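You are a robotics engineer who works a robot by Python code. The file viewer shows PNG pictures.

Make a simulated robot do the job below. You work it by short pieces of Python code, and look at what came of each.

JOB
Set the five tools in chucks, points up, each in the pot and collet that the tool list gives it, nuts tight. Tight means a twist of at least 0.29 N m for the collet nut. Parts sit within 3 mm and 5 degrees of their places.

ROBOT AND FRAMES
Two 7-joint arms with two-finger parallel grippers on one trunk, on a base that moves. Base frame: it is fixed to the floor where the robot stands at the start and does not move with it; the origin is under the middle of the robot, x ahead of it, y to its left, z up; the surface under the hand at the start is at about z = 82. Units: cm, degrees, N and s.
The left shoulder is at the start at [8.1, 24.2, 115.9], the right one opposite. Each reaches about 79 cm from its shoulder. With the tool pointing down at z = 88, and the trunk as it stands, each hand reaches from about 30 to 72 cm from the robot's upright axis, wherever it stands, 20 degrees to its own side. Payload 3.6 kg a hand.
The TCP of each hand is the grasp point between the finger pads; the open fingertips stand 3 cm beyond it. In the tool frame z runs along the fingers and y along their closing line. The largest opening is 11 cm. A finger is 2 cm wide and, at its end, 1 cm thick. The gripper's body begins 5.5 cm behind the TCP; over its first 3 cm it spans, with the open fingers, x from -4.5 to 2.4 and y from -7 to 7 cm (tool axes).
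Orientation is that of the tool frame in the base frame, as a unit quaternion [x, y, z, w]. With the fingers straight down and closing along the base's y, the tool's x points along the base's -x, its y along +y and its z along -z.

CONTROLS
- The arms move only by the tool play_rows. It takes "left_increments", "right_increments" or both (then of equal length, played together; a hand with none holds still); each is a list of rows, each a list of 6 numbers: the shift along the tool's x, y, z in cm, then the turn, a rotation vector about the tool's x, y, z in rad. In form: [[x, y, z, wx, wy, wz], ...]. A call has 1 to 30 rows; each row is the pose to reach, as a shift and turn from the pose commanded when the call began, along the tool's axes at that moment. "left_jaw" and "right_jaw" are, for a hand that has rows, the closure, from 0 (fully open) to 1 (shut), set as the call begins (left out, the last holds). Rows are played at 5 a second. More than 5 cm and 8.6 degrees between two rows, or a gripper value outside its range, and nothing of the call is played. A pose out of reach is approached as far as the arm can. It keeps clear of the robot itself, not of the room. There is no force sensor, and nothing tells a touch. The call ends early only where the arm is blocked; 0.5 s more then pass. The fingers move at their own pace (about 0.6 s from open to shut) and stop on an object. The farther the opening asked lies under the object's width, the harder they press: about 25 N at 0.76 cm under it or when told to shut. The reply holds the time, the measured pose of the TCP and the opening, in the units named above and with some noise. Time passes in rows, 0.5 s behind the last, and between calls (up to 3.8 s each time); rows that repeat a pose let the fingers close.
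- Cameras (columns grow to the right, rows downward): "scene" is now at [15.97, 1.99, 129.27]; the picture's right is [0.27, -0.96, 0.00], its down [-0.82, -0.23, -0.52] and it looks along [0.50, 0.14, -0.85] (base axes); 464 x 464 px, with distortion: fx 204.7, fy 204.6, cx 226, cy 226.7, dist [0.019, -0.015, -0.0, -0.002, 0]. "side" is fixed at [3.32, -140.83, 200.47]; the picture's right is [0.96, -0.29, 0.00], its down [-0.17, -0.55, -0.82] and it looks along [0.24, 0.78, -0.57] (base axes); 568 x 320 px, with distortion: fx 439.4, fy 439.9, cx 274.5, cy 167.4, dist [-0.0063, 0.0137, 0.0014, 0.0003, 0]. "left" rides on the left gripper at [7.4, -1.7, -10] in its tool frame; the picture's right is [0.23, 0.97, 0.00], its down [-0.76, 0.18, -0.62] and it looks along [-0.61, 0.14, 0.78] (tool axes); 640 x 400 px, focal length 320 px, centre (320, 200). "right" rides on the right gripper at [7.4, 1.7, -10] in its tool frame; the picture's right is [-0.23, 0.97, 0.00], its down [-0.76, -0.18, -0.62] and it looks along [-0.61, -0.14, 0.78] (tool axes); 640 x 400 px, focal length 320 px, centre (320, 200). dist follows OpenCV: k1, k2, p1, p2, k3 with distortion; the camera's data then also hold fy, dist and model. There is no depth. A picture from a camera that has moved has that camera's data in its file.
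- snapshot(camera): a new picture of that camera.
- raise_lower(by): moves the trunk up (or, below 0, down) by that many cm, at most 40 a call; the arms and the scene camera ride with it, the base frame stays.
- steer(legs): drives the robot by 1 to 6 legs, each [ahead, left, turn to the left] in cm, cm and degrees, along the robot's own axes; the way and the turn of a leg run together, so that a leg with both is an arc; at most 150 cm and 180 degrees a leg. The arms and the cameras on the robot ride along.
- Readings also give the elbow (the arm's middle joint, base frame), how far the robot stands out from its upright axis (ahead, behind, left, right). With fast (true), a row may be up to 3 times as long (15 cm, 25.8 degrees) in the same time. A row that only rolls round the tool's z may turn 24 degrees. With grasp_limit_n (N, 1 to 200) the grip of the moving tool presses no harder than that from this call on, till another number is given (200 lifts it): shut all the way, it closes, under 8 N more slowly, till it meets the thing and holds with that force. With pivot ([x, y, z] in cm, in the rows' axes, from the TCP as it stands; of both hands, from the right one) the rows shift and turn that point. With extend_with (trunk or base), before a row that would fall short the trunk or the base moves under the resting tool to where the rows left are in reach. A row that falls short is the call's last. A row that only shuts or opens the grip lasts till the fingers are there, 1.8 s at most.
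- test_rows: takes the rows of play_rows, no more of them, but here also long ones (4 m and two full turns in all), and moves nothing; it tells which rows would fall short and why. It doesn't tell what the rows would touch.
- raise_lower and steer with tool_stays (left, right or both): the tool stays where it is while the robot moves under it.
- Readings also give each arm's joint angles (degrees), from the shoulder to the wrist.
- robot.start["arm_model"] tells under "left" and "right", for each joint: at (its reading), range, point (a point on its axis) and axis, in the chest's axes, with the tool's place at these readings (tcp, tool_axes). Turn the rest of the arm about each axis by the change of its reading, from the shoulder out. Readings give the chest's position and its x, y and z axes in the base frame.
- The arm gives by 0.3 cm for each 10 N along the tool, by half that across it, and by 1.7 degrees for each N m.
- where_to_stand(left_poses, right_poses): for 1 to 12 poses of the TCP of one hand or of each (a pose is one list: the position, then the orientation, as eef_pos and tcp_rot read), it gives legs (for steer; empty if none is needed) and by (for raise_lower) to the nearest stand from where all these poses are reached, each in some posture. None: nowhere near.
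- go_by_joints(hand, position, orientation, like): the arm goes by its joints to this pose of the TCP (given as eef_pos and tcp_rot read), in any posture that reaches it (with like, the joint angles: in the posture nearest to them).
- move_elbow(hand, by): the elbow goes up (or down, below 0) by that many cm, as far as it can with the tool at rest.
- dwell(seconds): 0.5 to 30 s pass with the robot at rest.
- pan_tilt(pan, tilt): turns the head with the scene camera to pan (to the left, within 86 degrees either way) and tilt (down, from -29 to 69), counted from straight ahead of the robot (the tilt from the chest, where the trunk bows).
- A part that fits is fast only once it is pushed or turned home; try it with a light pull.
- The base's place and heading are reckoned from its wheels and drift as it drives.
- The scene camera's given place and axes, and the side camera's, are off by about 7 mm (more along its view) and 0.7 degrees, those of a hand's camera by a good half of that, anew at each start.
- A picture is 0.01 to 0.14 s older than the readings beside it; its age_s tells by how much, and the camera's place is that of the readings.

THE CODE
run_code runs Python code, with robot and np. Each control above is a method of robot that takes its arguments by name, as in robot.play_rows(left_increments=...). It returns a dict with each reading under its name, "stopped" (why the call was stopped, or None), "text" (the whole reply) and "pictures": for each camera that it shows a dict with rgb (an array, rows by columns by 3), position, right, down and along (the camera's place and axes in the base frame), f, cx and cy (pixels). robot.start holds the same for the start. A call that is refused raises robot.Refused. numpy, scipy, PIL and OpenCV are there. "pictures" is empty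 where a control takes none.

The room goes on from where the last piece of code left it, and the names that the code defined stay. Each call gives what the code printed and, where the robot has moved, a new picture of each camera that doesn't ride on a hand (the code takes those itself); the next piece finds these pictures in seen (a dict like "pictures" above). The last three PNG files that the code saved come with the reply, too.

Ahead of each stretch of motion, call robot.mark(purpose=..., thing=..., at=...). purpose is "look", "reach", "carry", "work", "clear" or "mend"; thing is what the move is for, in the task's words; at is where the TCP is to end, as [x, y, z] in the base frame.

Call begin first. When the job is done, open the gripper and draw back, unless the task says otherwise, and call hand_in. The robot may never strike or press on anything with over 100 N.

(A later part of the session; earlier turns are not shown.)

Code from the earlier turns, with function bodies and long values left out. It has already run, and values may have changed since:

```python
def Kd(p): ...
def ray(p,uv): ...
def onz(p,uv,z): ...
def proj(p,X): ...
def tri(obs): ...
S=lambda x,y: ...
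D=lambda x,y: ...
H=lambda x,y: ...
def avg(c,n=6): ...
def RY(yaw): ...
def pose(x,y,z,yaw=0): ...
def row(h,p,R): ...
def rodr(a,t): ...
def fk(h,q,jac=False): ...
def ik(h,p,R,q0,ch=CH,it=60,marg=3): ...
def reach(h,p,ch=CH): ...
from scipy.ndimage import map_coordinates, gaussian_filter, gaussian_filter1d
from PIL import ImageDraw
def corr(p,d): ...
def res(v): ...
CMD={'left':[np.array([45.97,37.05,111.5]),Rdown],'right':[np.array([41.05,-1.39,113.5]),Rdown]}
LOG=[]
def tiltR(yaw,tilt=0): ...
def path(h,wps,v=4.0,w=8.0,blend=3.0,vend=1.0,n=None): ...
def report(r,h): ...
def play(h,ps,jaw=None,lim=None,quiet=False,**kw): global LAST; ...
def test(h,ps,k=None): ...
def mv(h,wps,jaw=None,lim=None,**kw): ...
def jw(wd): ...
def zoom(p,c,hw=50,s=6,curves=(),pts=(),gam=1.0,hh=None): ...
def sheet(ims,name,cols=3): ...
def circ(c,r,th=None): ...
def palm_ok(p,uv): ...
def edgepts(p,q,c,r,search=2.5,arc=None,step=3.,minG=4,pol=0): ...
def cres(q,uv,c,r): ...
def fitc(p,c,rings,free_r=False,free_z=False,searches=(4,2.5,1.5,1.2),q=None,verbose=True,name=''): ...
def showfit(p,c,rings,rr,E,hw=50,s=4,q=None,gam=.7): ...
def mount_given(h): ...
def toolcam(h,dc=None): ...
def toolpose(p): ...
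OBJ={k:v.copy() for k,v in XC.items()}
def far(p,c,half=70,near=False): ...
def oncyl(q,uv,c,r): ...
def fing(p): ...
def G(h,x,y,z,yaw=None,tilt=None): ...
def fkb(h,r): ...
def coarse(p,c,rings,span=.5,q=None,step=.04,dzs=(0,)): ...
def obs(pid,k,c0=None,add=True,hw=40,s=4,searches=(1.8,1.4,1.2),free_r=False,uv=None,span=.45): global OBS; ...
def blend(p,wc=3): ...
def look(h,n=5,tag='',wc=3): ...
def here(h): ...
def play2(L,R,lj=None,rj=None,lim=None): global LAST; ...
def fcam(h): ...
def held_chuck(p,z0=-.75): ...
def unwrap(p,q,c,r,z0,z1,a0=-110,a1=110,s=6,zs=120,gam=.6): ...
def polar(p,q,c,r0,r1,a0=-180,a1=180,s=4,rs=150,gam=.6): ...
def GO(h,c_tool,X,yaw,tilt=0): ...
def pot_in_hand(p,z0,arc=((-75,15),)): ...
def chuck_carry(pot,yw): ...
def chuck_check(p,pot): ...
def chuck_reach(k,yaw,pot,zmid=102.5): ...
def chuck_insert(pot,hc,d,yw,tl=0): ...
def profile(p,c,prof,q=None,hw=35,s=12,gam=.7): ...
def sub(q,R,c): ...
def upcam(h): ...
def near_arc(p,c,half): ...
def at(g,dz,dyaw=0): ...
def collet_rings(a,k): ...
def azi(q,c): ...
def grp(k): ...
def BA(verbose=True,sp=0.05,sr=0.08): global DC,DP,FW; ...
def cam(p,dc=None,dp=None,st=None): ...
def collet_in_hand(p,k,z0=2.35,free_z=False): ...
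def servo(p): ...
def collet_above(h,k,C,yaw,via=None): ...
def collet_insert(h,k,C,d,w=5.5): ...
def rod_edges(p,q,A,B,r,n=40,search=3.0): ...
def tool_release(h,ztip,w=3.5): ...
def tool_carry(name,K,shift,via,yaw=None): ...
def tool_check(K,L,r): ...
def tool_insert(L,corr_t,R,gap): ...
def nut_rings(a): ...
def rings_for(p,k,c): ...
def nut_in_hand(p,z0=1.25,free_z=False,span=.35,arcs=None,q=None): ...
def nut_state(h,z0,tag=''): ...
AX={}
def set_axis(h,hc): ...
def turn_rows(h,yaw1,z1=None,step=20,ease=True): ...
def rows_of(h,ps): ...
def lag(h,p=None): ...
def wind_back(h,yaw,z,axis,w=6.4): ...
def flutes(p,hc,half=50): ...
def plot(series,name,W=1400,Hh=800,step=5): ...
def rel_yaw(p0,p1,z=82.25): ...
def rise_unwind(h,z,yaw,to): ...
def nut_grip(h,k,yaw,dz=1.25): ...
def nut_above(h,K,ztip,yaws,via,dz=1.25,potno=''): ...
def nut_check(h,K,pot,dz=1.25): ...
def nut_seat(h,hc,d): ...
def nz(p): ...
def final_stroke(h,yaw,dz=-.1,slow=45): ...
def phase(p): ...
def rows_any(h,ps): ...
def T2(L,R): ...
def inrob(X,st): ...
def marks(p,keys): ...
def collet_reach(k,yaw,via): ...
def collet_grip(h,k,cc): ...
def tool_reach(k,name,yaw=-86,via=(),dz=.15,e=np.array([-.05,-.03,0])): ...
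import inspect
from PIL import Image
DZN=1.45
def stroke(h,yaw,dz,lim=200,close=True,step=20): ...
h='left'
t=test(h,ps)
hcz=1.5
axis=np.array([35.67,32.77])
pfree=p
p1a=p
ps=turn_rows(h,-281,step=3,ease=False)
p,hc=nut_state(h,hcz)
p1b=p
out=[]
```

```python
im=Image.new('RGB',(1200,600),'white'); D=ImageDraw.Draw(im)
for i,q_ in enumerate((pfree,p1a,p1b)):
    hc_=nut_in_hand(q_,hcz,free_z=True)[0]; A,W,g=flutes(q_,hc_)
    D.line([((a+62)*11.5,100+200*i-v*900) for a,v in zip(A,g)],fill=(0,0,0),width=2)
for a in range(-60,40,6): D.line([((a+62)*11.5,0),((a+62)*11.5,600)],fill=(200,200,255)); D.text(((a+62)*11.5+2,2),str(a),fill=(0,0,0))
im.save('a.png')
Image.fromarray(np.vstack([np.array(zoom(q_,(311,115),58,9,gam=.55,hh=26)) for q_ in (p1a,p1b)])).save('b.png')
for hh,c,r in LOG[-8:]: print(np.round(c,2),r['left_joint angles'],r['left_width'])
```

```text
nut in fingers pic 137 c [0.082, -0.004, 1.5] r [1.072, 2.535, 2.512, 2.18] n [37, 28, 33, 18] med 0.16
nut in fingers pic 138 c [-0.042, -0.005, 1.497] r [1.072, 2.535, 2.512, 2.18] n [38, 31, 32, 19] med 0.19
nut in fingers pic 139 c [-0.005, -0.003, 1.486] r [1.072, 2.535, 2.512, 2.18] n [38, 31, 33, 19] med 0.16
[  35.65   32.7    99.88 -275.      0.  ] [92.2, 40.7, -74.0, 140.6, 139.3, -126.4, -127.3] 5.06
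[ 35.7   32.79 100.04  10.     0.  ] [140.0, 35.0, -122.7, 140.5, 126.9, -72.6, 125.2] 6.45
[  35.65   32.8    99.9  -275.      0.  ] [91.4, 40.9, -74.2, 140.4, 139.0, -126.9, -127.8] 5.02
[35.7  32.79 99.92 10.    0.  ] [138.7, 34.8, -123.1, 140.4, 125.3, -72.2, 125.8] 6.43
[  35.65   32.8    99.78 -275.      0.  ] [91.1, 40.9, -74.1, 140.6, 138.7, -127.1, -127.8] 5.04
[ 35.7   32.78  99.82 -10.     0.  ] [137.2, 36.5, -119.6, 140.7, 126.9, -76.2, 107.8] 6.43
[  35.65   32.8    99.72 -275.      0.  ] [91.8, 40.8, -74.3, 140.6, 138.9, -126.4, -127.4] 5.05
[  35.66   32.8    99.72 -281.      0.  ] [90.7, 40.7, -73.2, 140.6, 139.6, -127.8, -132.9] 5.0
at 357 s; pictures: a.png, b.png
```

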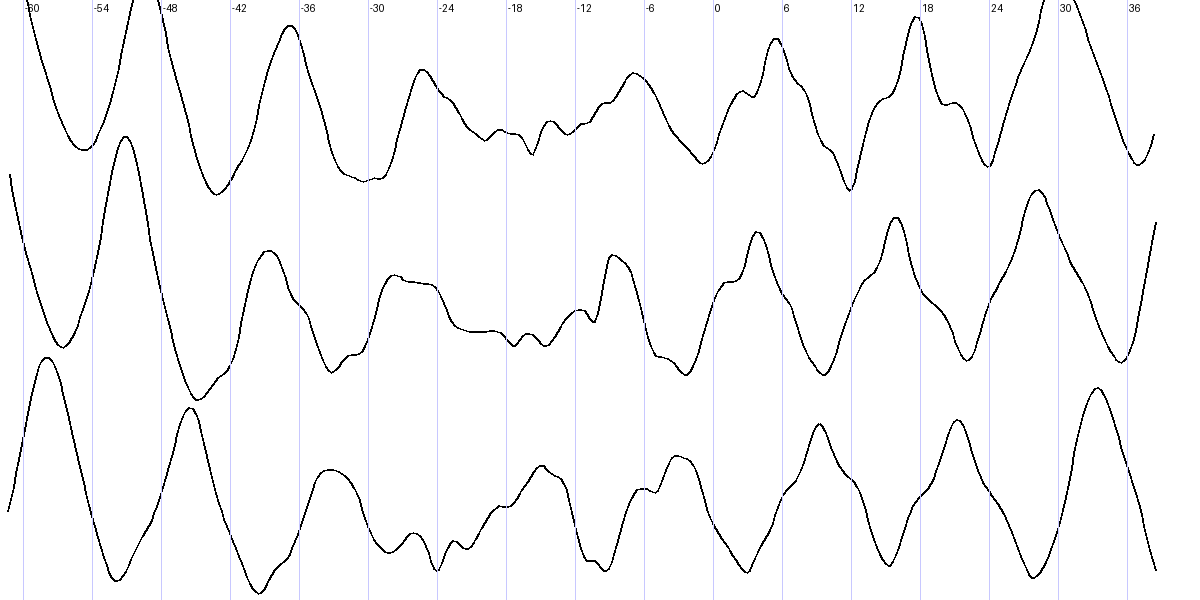

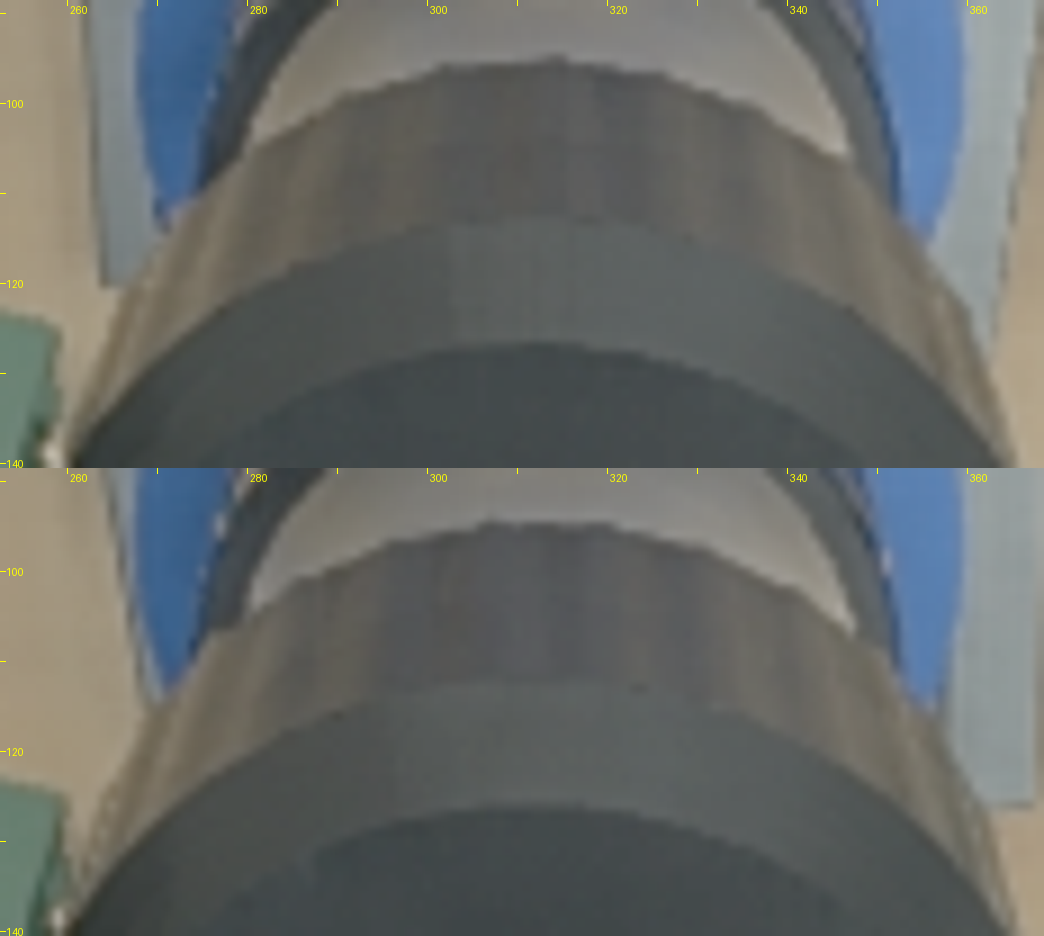

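```python
ps=turn_rows(h,-283.2,step=1.2,ease=False)
play(h,ps,jaw=1.0,lim=200); p,hc=nut_state(h,hcz); print('lag',lag(h,p),'phase',phase(p)[0]); p1c=p
```

```text
t=358.1 left cmd=[35.66 32.8  99.72] yaw=-283.2 dpos=[-0.12 -0.13 -0.04] drot=[0.02 0.16 1.18] w=5.0 q=[90.5, 40.6, -73.0, 140.6, 139.7, -128.1, -134.0] stop=None
pic 140 read-cmd [-0.12 -0.13 -0.04] cam-cmd [ 0.05  0.01 -0.05] drot [0.05 0.14 1.15]
nut in fingers pic 140 c [-0.021, -0.0, 1.481] r [1.072, 2.535, 2.512, 2.18] n [37, 30, 29, 20] med 0.17
nut top [35.64 32.73 98.2 ] w 5.0
nut in fingers pic 140 c [-0.021, -0.0, 1.481] r [1.072, 2.535, 2.512, 2.18] n [37, 30, 29, 20] med 0.17
lag 1.1636196734628845 phase 0.4961767205345532
at 358 s; pictures: scene, side
```

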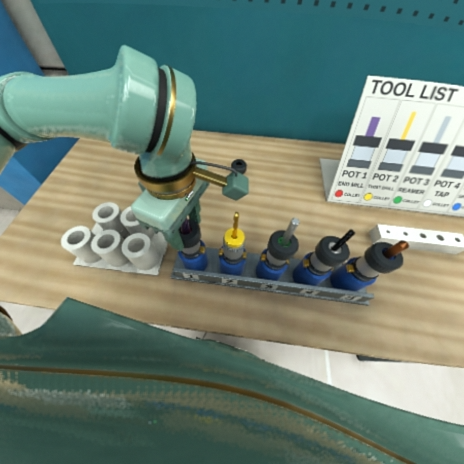

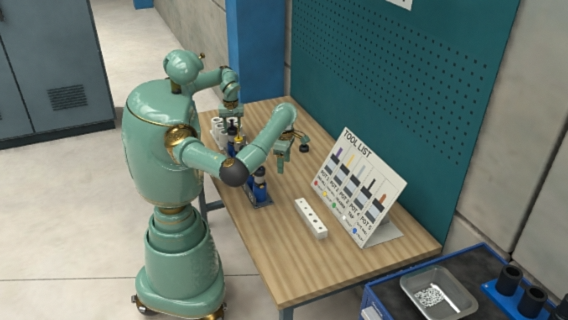

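```python
ps_=look('scene',n=8); q=cam(ps_)
Image.fromarray(ps_['rgb']).crop((60,90,360,210)).resize((1500,600),Image.BICUBIC).save('a.png')
f=ps_['rgb'].astype(float)
for u in (180,210,240,270,300,330):
    col=f[115:160,u-2:u+3,0].mean(1); v=115+np.argmax(np.diff(col))+.5; print(u,v,onz(q,[u,v],82.2))
print(obs(ps_['id'],'nB',add=False,span=.4)[0])
g=here(h)
for yw in (-60,-45,-20):
    w=[(g[0],g[1],109.5,-283.2),(50,33,109.5,-200),(66,30,100,yw-25),G(h,*OBJ['nB'][:2],90.5,yw),G(h,*OBJ['nB'][:2],85.85,yw),(69,29,95,yw),(50,26,110.5,0),G(h,*OBJ['Kyellow'][:2],109.4,10),G(h,*OBJ['Kyellow'][:2],99.7,10)]
    ps=path(h,w); print(yw,len(ps),test(h,ps))
```

```text
180 154.5 [72.1  50.07 82.2 ]
210 131.5 [87.17 43.6  82.2 ]
240 133.5 [88.77 32.37 82.2 ]
270 136.5 [89.73 21.17 82.2 ]
300 139.5 [90.65 10.2  82.2 ]
330 142.5 [91.54 -0.55 82.2 ]
nB pic 141 c [70.545, 29.377, 84.44] r [1.072, 2.535, 2.512] n [40, 38, 14] med 0.47
[70.55 29.38 84.44]
-60 47 every row is in reach
-45 47 every row is in reach
-20 51 every row is in reach
at 358 s; pictures: scene, side, a.png
```

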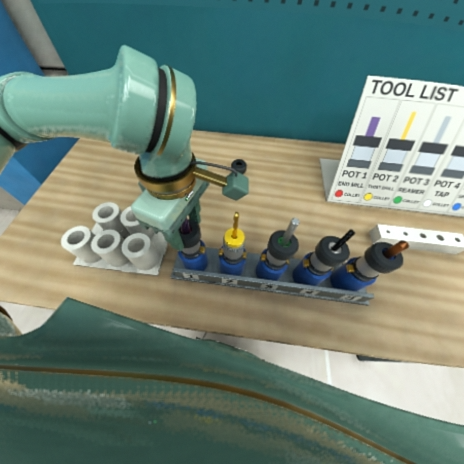

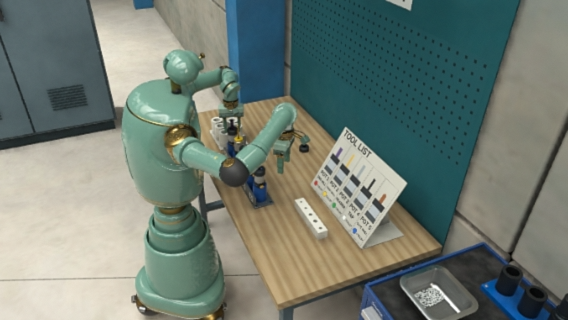

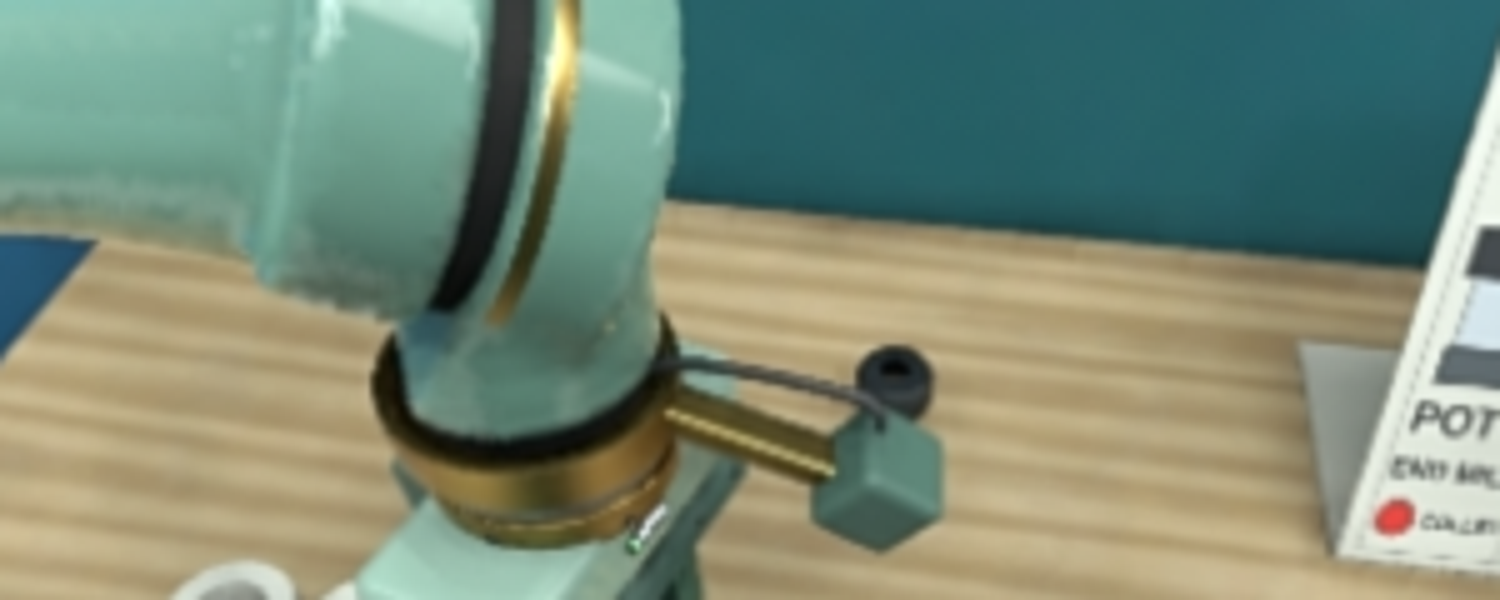

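```python
g=here(h); yw=-125; tgt=G(h,*OBJ['nB'][:2],90.5,yw)
ps=[g]+path(h,[(g[0],g[1],108.8),(52,31.5,107,-215),tgt],blend=2.5)
t=test(h,ps+path(h,[tgt])[-1:]+[np.array(G(h,70.35,29.3,85.8,yw))]); print(len(ps),t); assert 'every row' in t
robot.mark(purpose='clear',thing='collet nut on pot 1',at=[g[0],g[1],108.5])
k=3; print(np.round(np.array(ps[:7]),1))
```

```text
24 left hand would fall short: row 26 (row 26: the arm is stretched; short by 1.0 cm and 0.0 degrees; the last pose is in reach with the trunk moved by -10.0 cm; with extend_with the robot looks for a place from which the rows are in reach)
Traceback (most recent call last):
  File "code118", line 3, in <module>
    t=test(h,ps+path(h,[tgt])[-1:]+[np.array(G(h,70.35,29.3,85.8,yw))]); print(len(ps),t); assert 'every row' in t
                                                                                                  ^^^^^^^^^^^^^^^^
AssertionError
at 358 s; pictures: scene, side
```

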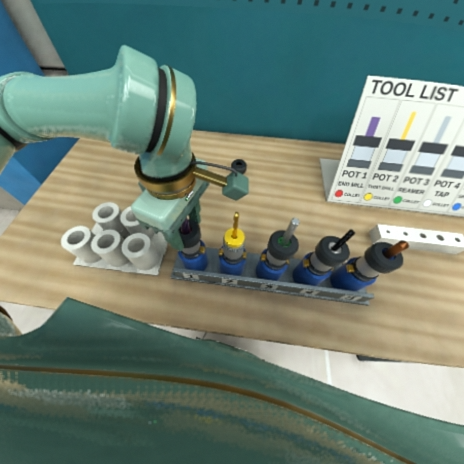

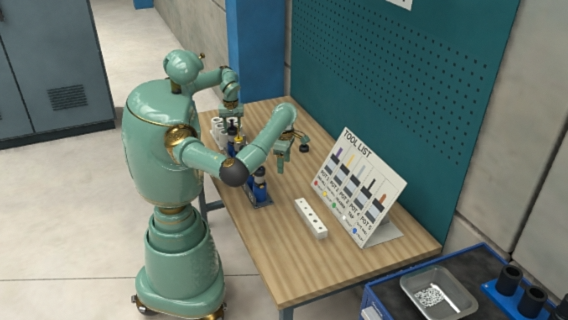

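```python
for yw in (-150,-125,-100,-75,-50,-25,0):
    res=[]
    for ex in (0,.2,.4,.7,1.0,1.5):
        tgt=G(h,*OBJ['nB'][:2],90.5,yw)
        ps=path(h,[(g[0],g[1],108.8),(52,31.5,107,(-283+yw)/2),tgt],blend=2.5,w=14)
        e=np.array(G(h,70.19+ex,29.2,85.85,yw)); ps+=[(np.array(tgt)+e)/2,e]
        t=test(h,ps); res.append('ok' if 'every row' in t else t[t.find('short by'):t.find('short by')+15])
    print(yw,len(ps),res)
```

```text
-150 16 ['ok', 'short by 1.2 cm', 'short by 1.2 cm', 'short by 2.4 cm', 'short by 0.3 cm', 'short by 1.1 cm']
-125 17 ['ok', 'short by 1.0 cm', 'short by 1.2 cm', 'short by 2.4 cm', 'short by 0.5 cm', 'short by 1.0 cm']
-100 18 ['ok', 'short by 1.2 cm', 'short by 1.9 cm', 'short by 2.4 cm', 'short by 0.6 cm', 'short by 0.9 cm']
-75 20 ['ok', 'short by 1.2 cm', 'short by 1.9 cm', 'short by 2.2 cm', 'short by 0.6 cm', 'short by 1.0 cm']
-50 22 ['ok', 'short by 1.2 cm', 'short by 2.0 cm', 'short by 2.4 cm', 'short by 0.6 cm', 'short by 1.2 cm']
-25 24 ['ok', 'short by 1.2 cm', 'short by 1.8 cm', 'short by 2.4 cm', 'short by 2.5 cm', 'short by 1.1 cm']
0 26 ['ok', 'short by 1.0 cm', 'short by 1.8 cm', 'short by 2.2 cm', 'short by 0.5 cm', 'short by 0.9 cm']
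at 358 s; pictures: scene, side
```

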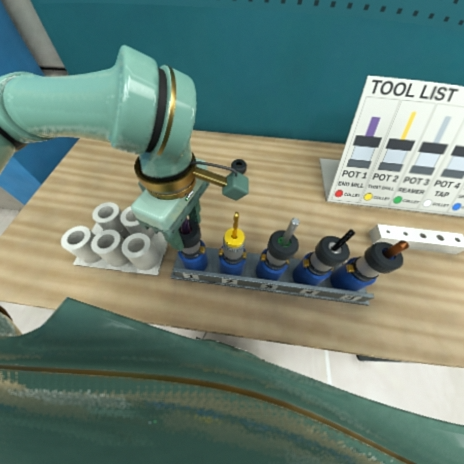

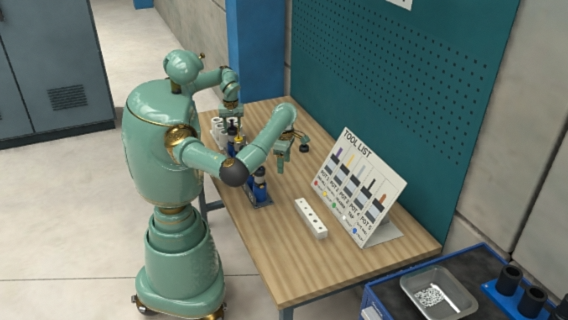

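```python
g=here(h); yw=-104; ey=np.array([-np.sin(np.radians(yw)),np.cos(np.radians(yw))]); print(ey)
xy=OBJ['nB'][:2]-.3*ey; tgt=G(h,*xy,90.5,yw)
up=[g,at(g,1.5),at(g,4.5),at(g,7.3)]
sv_=(CMD[h][0].copy()); CMD[h][0]=up[-1][:3].copy()
ps=path(h,[(g[0]+.6,g[1],109.0,-280),(52,31.5,107,-205),tgt],blend=2.5); CMD[h][0]=sv_
t=test(h,up+ps+[np.array(G(h,*xy,85.8,yw))]); print(len(up+ps),t); assert 'every row' in t and len(up+ps)<30
robot.mark(purpose='clear',thing='collet nut on pot 1',at=[g[0],g[1],107])
play(h,up,jaw=jw(7.5))
robot.mark(purpose='reach',thing='collet nut',at=[tgt[0],tgt[1],84.44+DZN])
play(h,ps)
p=look(h); c,im=obs(p['id'],'nB',span=.5,add=False,hw=60,s=6); im.save('a.png'); print(c,servo(p))
```

```text
[ 0.97 -0.24]
28 every row is in reach
t=359.7 left cmd=[ 35.66  32.8  107.02] yaw=-283.2 dpos=[-0.05 -0.07  0.09] drot=[-0.07  0.09  0.04] w=7.48 q=[104.9, 40.0, -70.6, 136.6, 155.5, -128.2, -134.9] stop=None
t=365.0 left cmd=[69.91 29.24 90.49] yaw=-104.0 dpos=[-0.06  0.02 -0.03] drot=[-0.07  0.09  0.03] w=7.48 q=[96.1, 2.7, -99.3, 29.6, 126.7, -98.6, -43.9] stop=None
pic 142 read-cmd [-0.06  0.02 -0.03] cam-cmd [-0.01 -0.26  0.  ] drot [-0.09  0.23  0.21]
nB pic 142 c [70.156, 29.18, 84.44] r [1.072, 2.535, 2.512] n [40, 73, 34] med 0.12
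[70.16 29.18 84.44] [-0.03 -0.02  0.  ]
at 365 s; pictures: scene, side, a.png
```

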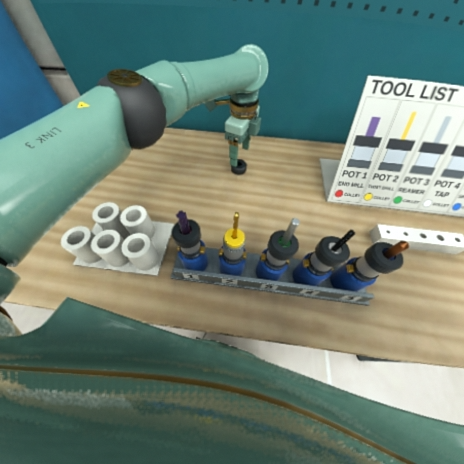

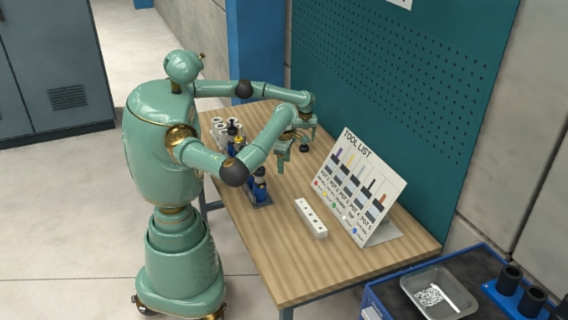

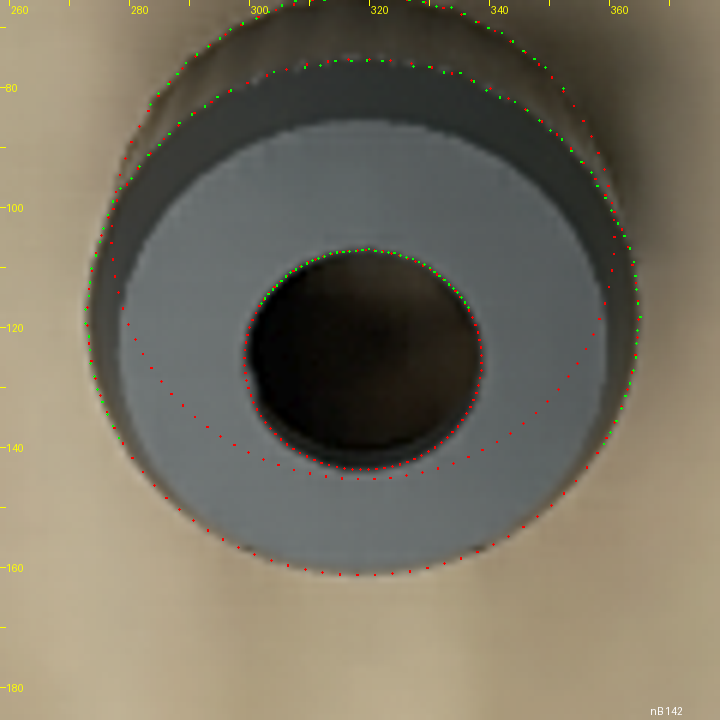

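```python
X=c+[0,0,DZN]-servo(p); X[:2]-=.27*ey
mv(h,[tuple(X)+(yw,)],v=2.0)
p=look(h); c2,im=nut_in_hand(p,DZN,free_z=True,span=.5); im.save('c.png'); print(c2)
assert abs(c2[0])<.3 and abs(c2[1])<.5 and abs(c2[2]-DZN)<.2
g=here(h); g[:2]+=CMD[h][1].apply([c2[0],0,0])[:2]*.9
t=test(h,[g,g]); assert 'every row' in t,t
play(h,[g,g],jaw=1.0,lim=200)
nut_above(h,'Kyellow',104.65,(10,0),[(52,26.5,1.0,.55)],DZN,'2')
hc,d=nut_check(h,'Kyellow','p2',DZN)
```

```text
t=366.1 left cmd=[69.92 29.26 85.89] yaw=-104.0 dpos=[0.09 0.04 0.  ] drot=[0.09 0.07 0.03] w=7.48 q=[90.8, -2.1, -98.5, 19.1, 123.1, -94.2, -51.3] stop=None
pic 143 read-cmd [0.09 0.04 0.  ] cam-cmd [-0.05 -0.02  0.  ] drot [-0.15 -0.03  0.14]
nut in fingers pic 143 c [-0.044, 0.275, 1.455] r [1.072, 2.535, 2.512, 2.18] n [40, 19, 34, 34] med 0.12
[-0.04  0.27  1.46]
t=367.0 left cmd=[69.91 29.22 85.89] yaw=-104.0 dpos=[ 0.01 -0.1   0.06] drot=[-0.09 -0.07  0.1 ] w=5.04 q=[90.7, -2.4, -98.3, 18.5, 122.9, -94.1, -51.6] stop=None
10 every row is in reach
t=371.0 left cmd=[ 36.6   24.19 109.42] yaw=10.0 dpos=[-0.05 -0.09  0.07] drot=[ 0.12 -0.1   0.21] w=5.04 q=[148.4, 20.9, -110.8, 123.6, 152.5, -80.6, 122.3] stop=None
pic 144 read-cmd [-0.05 -0.09  0.07] cam-cmd [ 0.02 -0.03 -0.03] drot [ 0.2  -0.09  0.28]
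nut in fingers pic 144 c [-0.023, -0.006, 1.488] r [1.072, 2.535, 2.512, 2.18] n [35, 39, 34, 34] med 0.17
pot pic 144 c [36.505, 24.098, 90.214] r [2.887] n [46] med 0.12
collet pic 144 c [36.505, 24.056, 97.797] r [1.792, 1.786, 0.447] n [5, 20, 27] med 0.43
nut [ 36.6   24.15 107.95] collet [36.51 24.06 97.8 ] [36.58 24.17 97.8 ] pot [36.5  24.1  90.21] [36.45 24.23 90.21]
collet-nut [ -0.09  -0.09 -10.15] via pot [  0.03  -0.11 -10.15]
at 371 s; pictures: scene, side, c.png, a.png
```

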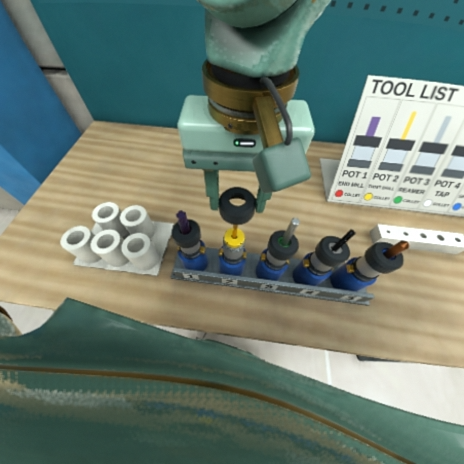

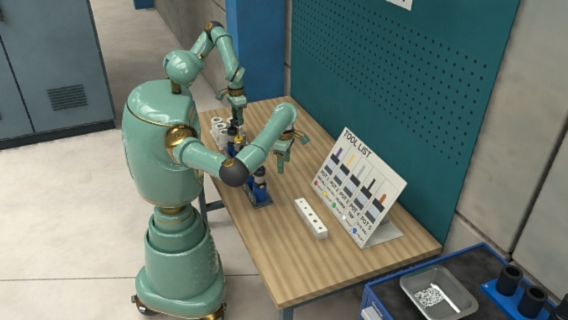

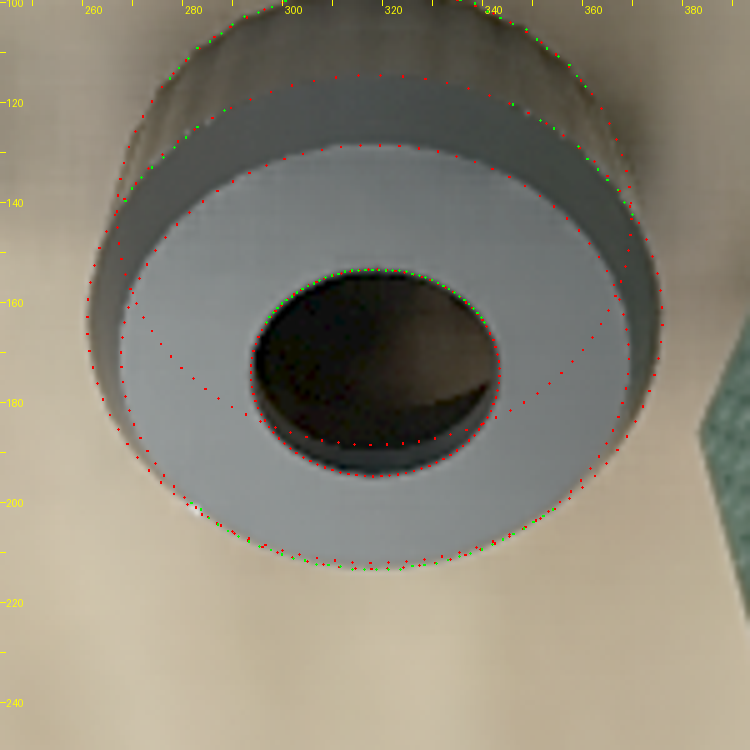

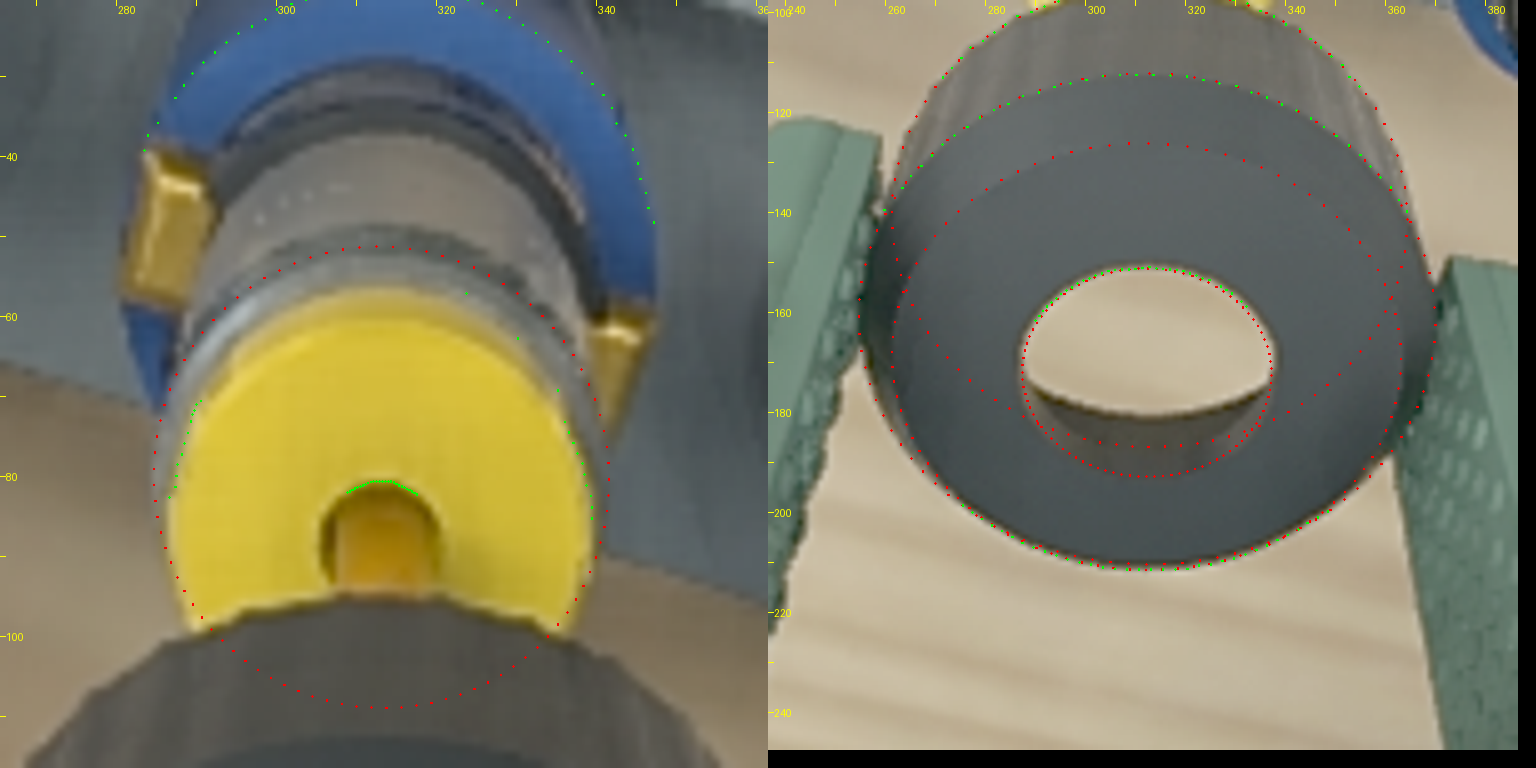

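```python
g=here(h); ps=[at(g,-5),at(g,-9.5)]+[np.r_[g[:2],99.8,y,0] for y in np.linspace(10,-285,16)[1:]]+[np.r_[g[:2],99.8,y,0] for y in np.linspace(-285,10,13)[1:]]
t=test(h,ps); print(t); assert 'every row' in t
d[:2]=[-.04,-.08]
p,hc=nut_seat(h,hc,d)
zoom(p,(315,170),140,3,gam=.6).save('a.png'); print('lag',lag(h,p))
```

```text
every row is in reach
t=373.3 left cmd=[36.56 24.11 99.9 ] yaw=10.0 dpos=[-0.1  -0.1   0.19] drot=[0.11 0.01 0.21] w=5.04 q=[138.5, 16.5, -118.0, 128.6, 132.1, -67.6, 127.5] stop=None
pic 145 read-cmd [-0.1  -0.1   0.19] cam-cmd [ 0.06 -0.12  0.19] drot [ 0.26 -0.1   0.25]
nut in fingers pic 145 c [-0.006, -0.008, 1.482] r [1.072, 2.535, 2.512, 2.18] n [35, 38, 30, 28] med 0.2
nut top [36.52 23.97 98.62] w 5.04
lag 0.23218407186721207
at 373 s; pictures: scene, side, a.png
```

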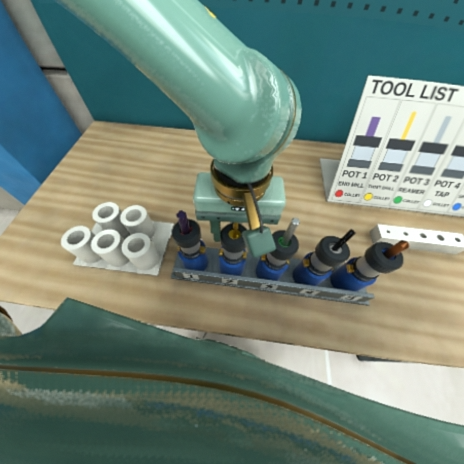

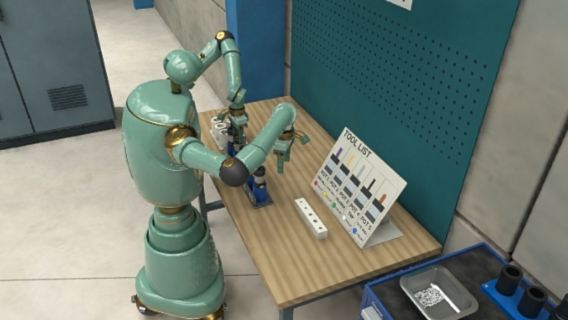

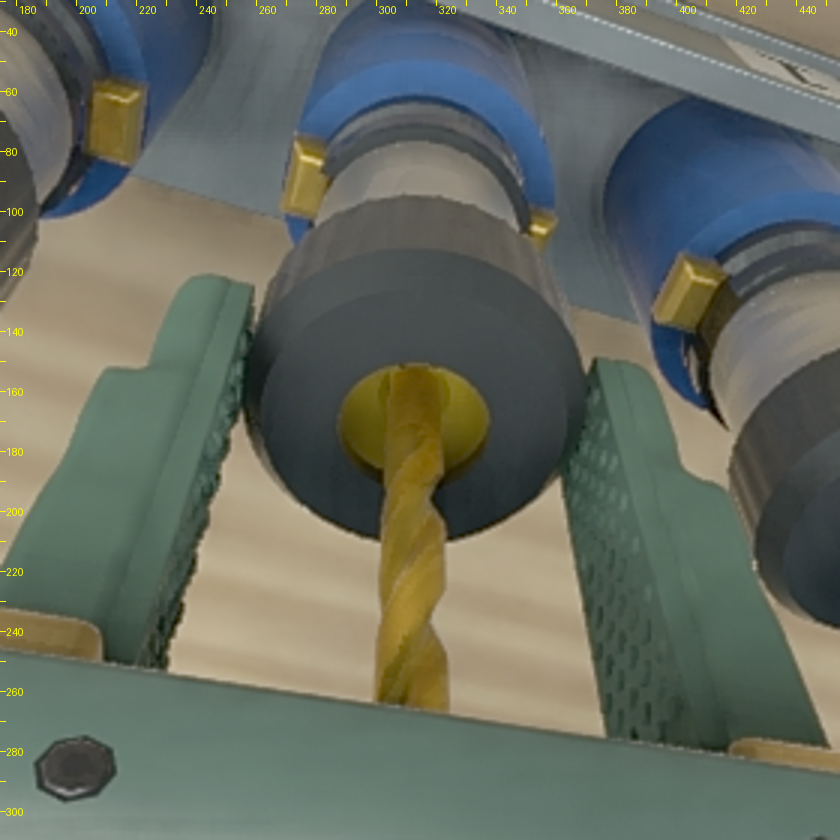

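```python
hcz=1.48; pseat=p
set_axis(h,hc); print(AX[h])
robot.mark(purpose='work',thing='collet nut on pot 2: screw down',at=list(here(h)[:3]))
p,hc=stroke(h,-275,-.06,close=False)
zoom(p,(315,140),110,4,gam=.6).save('a.png')
```

```text
(array([36.54, 24.08, 99.9 ]), array([ 0.02, -0.03,  0.  ]))
t=376.9 left cmd=[36.52 24.1  99.84] yaw=-275.0 dpos=[-0.02 -0.01  0.25] drot=[ 0.16 -0.01  0.38] w=5.03 q=[88.8, 21.2, -72.8, 128.7, 141.1, -136.0, -114.5] stop=None
pic 146 read-cmd [-0.02 -0.01  0.25] cam-cmd [-0.05  0.07  0.32] drot [ 0.18 -0.05  0.51]
nut in fingers pic 146 c [0.0, 0.001, 1.466] r [1.072, 2.535, 2.512, 2.18] n [32, 30, 31, 24] med 0.25
nut top [36.5  24.1  98.67] w 5.03
lag 0.45
at 377 s; pictures: scene, side, a.png
```

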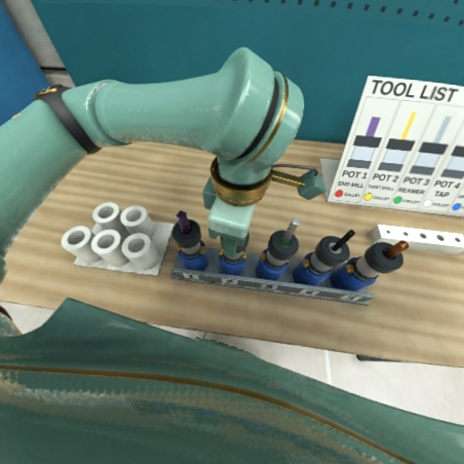

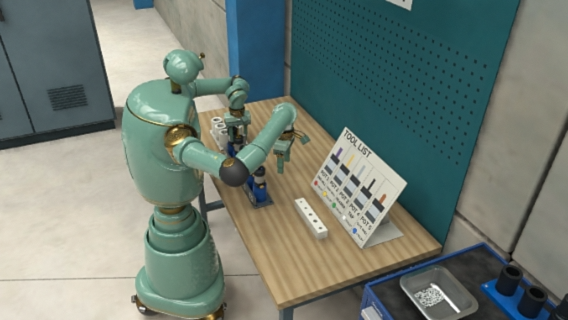

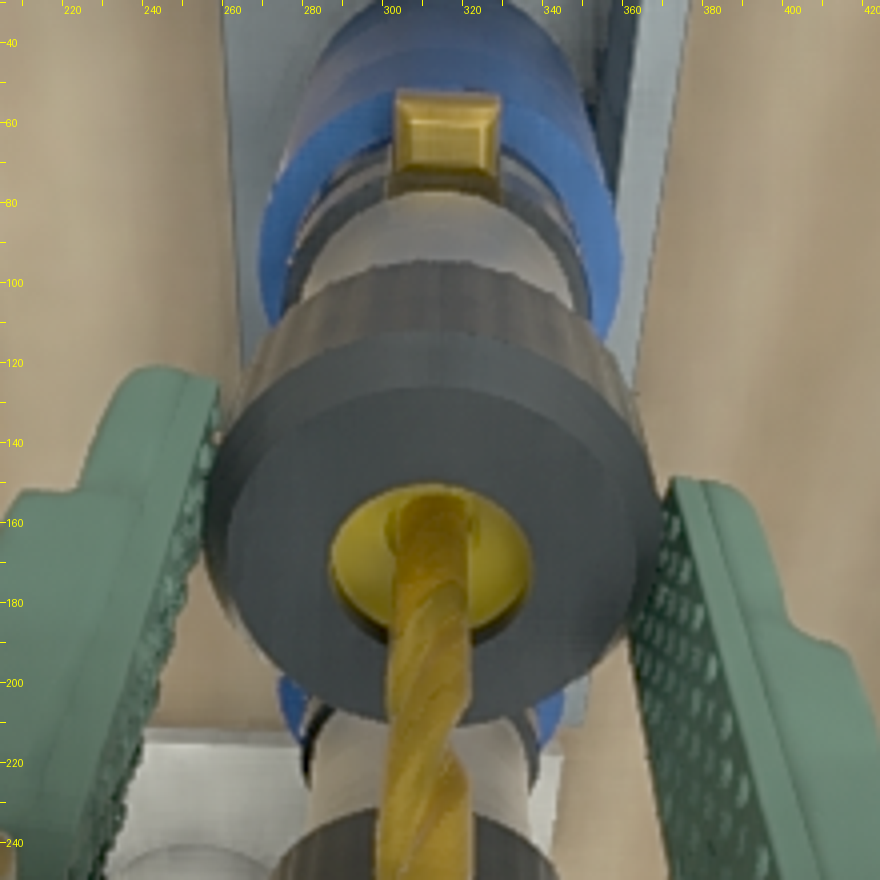

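```python
axis=np.array([36.55,24.10])
wind_back(h,10,100.06,axis); p,hc=stroke(h,-275,-.14); a=zoom(p,(315,140),110,3,gam=.6)
zt=fing(p)[0][2]-hc[2]; assert zt<98.64,zt
wind_back(h,10,99.94,axis); p,hc=stroke(h,-275,-.14); sheet([a,zoom(p,(315,140),110,3,gam=.6)],'a.png'); pfree=p
```

```text
t=380.5 left cmd=[ 36.58  24.12 100.06] yaw=10.0 dpos=[-0.04 -0.05  0.05] drot=[ 0.13 -0.22  0.44] w=6.43 q=[141.9, 14.5, -121.3, 128.7, 132.8, -62.8, 124.4] stop=None
t=384.5 left cmd=[36.53 24.13 99.92] yaw=-275.0 dpos=[-0.1  -0.04 -0.08] drot=[ 0.32 -0.01  0.22] w=5.05 q=[90.0, 21.4, -74.0, 128.6, 140.1, -133.9, -116.3] stop=None
pic 147 read-cmd [-0.1  -0.04 -0.08] cam-cmd [ 0.01 -0.01  0.04] drot [ 0.32 -0.05  0.1 ]
nut in fingers pic 147 c [0.093, -0.005, 1.48] r [1.072, 2.535, 2.512, 2.18] n [26, 31, 32, 27] med 0.27
nut top [36.5  23.99 98.43] w 5.05
lag 0.16
t=388.2 left cmd=[36.58 24.12 99.94] yaw=10.0 dpos=[0.   0.04 0.04] drot=[0.23 0.02 0.44] w=6.41 q=[141.4, 14.4, -121.2, 128.6, 132.6, -63.0, 124.7] stop=None
t=392.3 left cmd=[36.53 24.13 99.8 ] yaw=-275.0 dpos=[-0.   -0.03  0.13] drot=[0.09 0.24 0.06] w=4.96 q=[89.2, 21.6, -73.4, 128.6, 140.3, -134.6, -116.2] stop=None
pic 148 read-cmd [-0.   -0.03  0.13] cam-cmd [0.04 0.02 0.05] drot [0.18 0.34 0.21]
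nut in fingers pic 148 c [0.087, -0.006, 1.51] r [1.072, 2.535, 2.512, 2.18] n [29, 29, 32, 22] med 0.31
nut top [36.56 24.01 98.39] w 4.96
lag 0.13
at 392 s; pictures: scene, side, a.png
```

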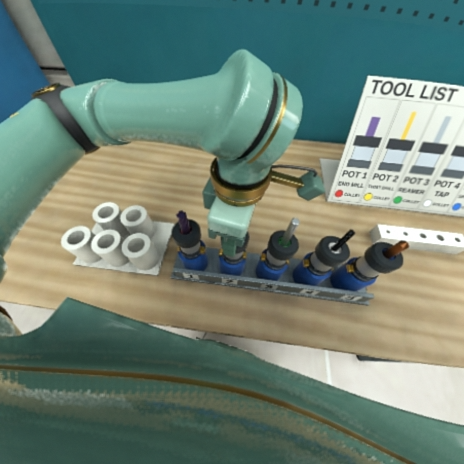

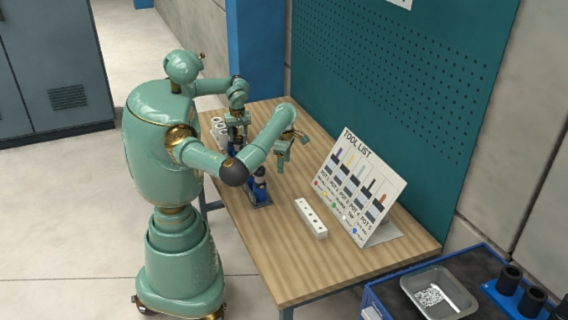

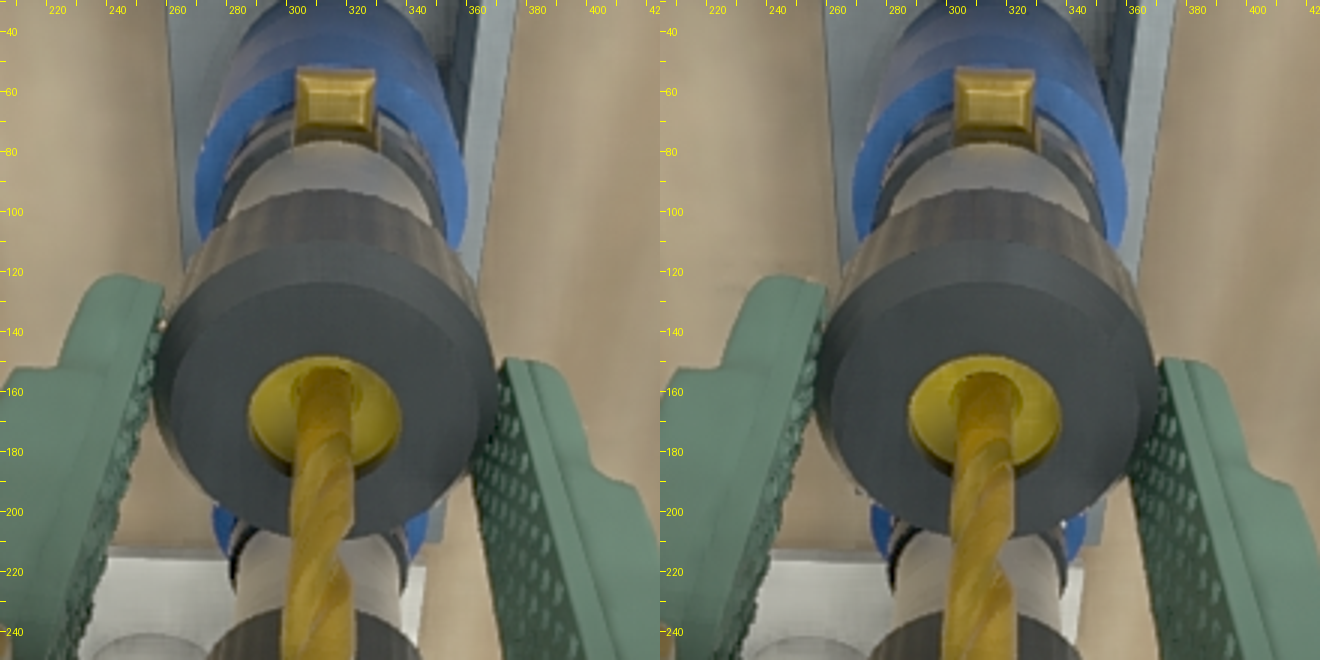

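```python
wind_back(h,-10,99.84,axis); p,hc=final_stroke(h,-275); p2a=p
print('phase',phase(p)[0]); zoom(p,(315,140),110,4,gam=.6).save('a.png')
rel_yaw(pfree,p)
```

```text
t=395.8 left cmd=[36.58 24.11 99.84] yaw=-10.0 dpos=[-0.16 -0.07 -0.03] drot=[ 0.1  -0.12  0.24] w=6.39 q=[136.6, 16.4, -117.8, 128.5, 130.2, -68.2, 108.9] stop=None
t=400.3 left cmd=[36.53 24.13 99.74] yaw=-275.0 dpos=[-0.07 -0.13  0.09] drot=[-0.15  0.17  0.7 ] w=5.04 q=[88.8, 21.6, -73.7, 128.7, 139.2, -133.8, -116.4] stop=None
pic 149 read-cmd [-0.07 -0.13  0.09] cam-cmd [-0.06 -0.21  0.04] drot [-0.16  0.18  0.62]
nut in fingers pic 149 c [-0.085, -0.002, 1.533] r [1.072, 2.535, 2.512, 2.18] n [35, 32, 31, 21] med 0.29
nut top [36.49 24.01 98.28] w 5.04
lag 0.66
nut in fingers pic 149 c [-0.085, -0.002, 1.533] r [1.072, 2.535, 2.512, 2.18] n [35, 32, 31, 21] med 0.29
phase 9.734207614419761
rel motion [-0.08 -0.55 -0.08  1.21 -0.18 -0.34] n 212 med 0.61
at 400 s; pictures: scene, side, a.png
```

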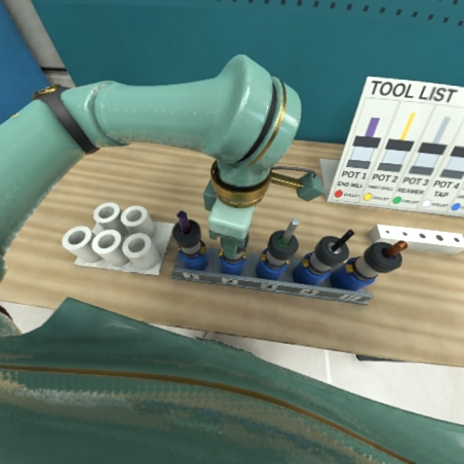

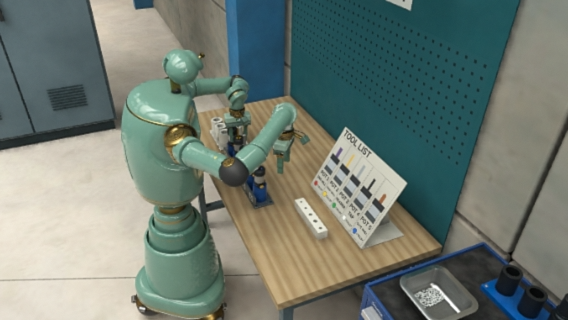

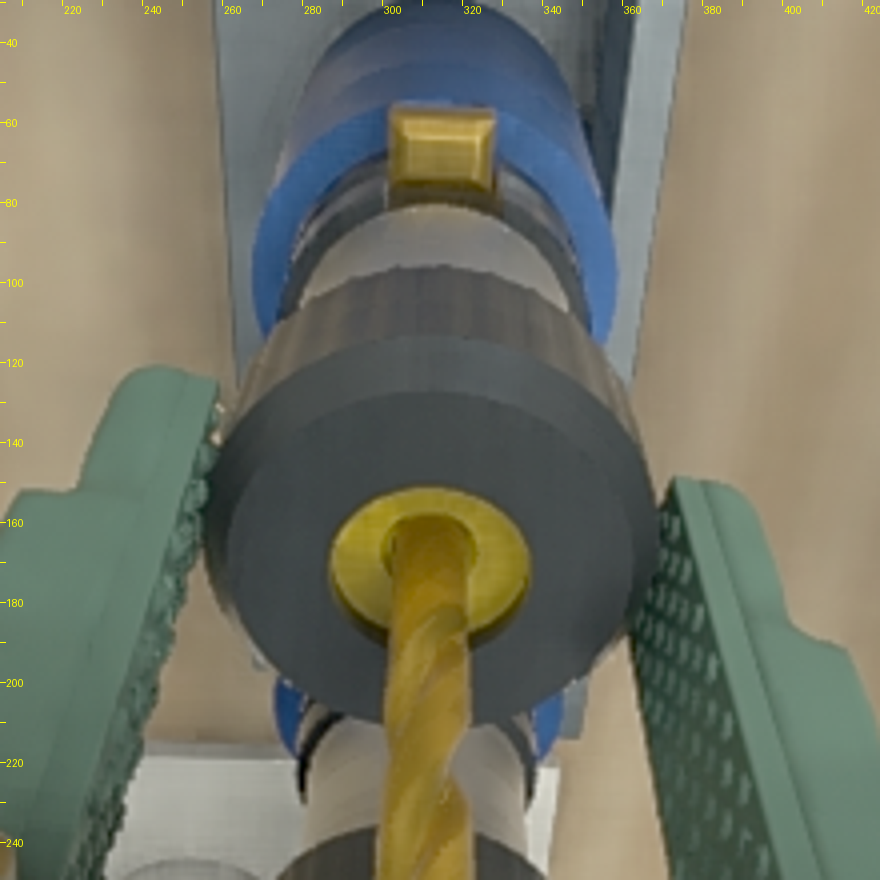

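```python
ps=turn_rows(h,-277.2,step=1.2,ease=False)
play(h,ps,jaw=1.0,lim=200); p,hc=nut_state(h,hcz); print('lag',lag(h,p),'phase',phase(p)[0]); p2b=p
```

```text
t=401.0 left cmd=[36.53 24.13 99.74] yaw=-277.2 dpos=[-0.09 -0.12  0.08] drot=[-0.24  0.1   0.55] w=5.05 q=[88.5, 21.6, -73.3, 128.9, 139.4, -134.4, -118.0] stop=None
pic 150 read-cmd [-0.09 -0.12  0.08] cam-cmd [-0.11 -0.13  0.  ] drot [-0.29  0.16  0.72]
nut in fingers pic 150 c [-0.08, -0.009, 1.52] r [1.072, 2.535, 2.512, 2.18] n [31, 34, 34, 19] med 0.29
nut top [36.46 24.05 98.27] w 5.05
nut in fingers pic 150 c [-0.08, -0.009, 1.52] r [1.072, 2.535, 2.512, 2.18] n [31, 34, 34, 19] med 0.29
lag 0.6381688038708007 phase 7.987780946357229
at 401 s; pictures: scene, side
```

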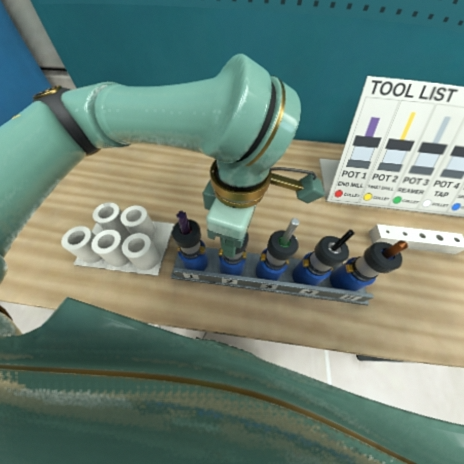

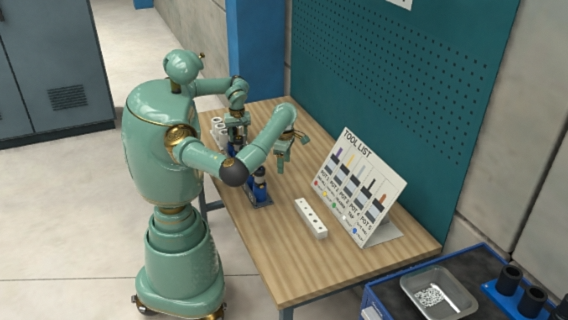

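```python
ps=turn_rows(h,-283.5,step=3.2,ease=False); X,v=AX[h]
ps+=[np.r_[(X-RY(y).apply(v))[:2],ps[-1][2],y,0] for y in(-285.2,-286.4)]
t=test(h,ps); assert 'every row' in t,t
play(h,ps,jaw=1.0,lim=200); p,hc=nut_state(h,hcz); print('lag',lag(h,p),'phase',phase(p)[0]); p2c=p
```

```text
t=401.9 left cmd=[36.54 24.13 99.74] yaw=-286.4 dpos=[-0.09 -0.13  0.07] drot=[-0.3   0.21  0.71] w=5.05 q=[88.7, 21.6, -73.3, 128.7, 139.7, -134.3, -127.3] stop=None
pic 151 read-cmd [-0.09 -0.13  0.07] cam-cmd [-0.06 -0.13  0.01] drot [-0.07  0.23  0.49]
nut in fingers pic 151 c [-0.093, -0.01, 1.485] r [1.072, 2.535, 2.512, 2.18] n [31, 30, 32, 23] med 0.3
nut top [36.51 24.05 98.3 ] w 5.05
nut in fingers pic 151 c [-0.093, -0.01, 1.485] r [1.072, 2.535, 2.512, 2.18] n [31, 30, 32, 23] med 0.3
lag 0.5992535935320162 phase 10.781648915731006
at 402 s; pictures: scene, side
```

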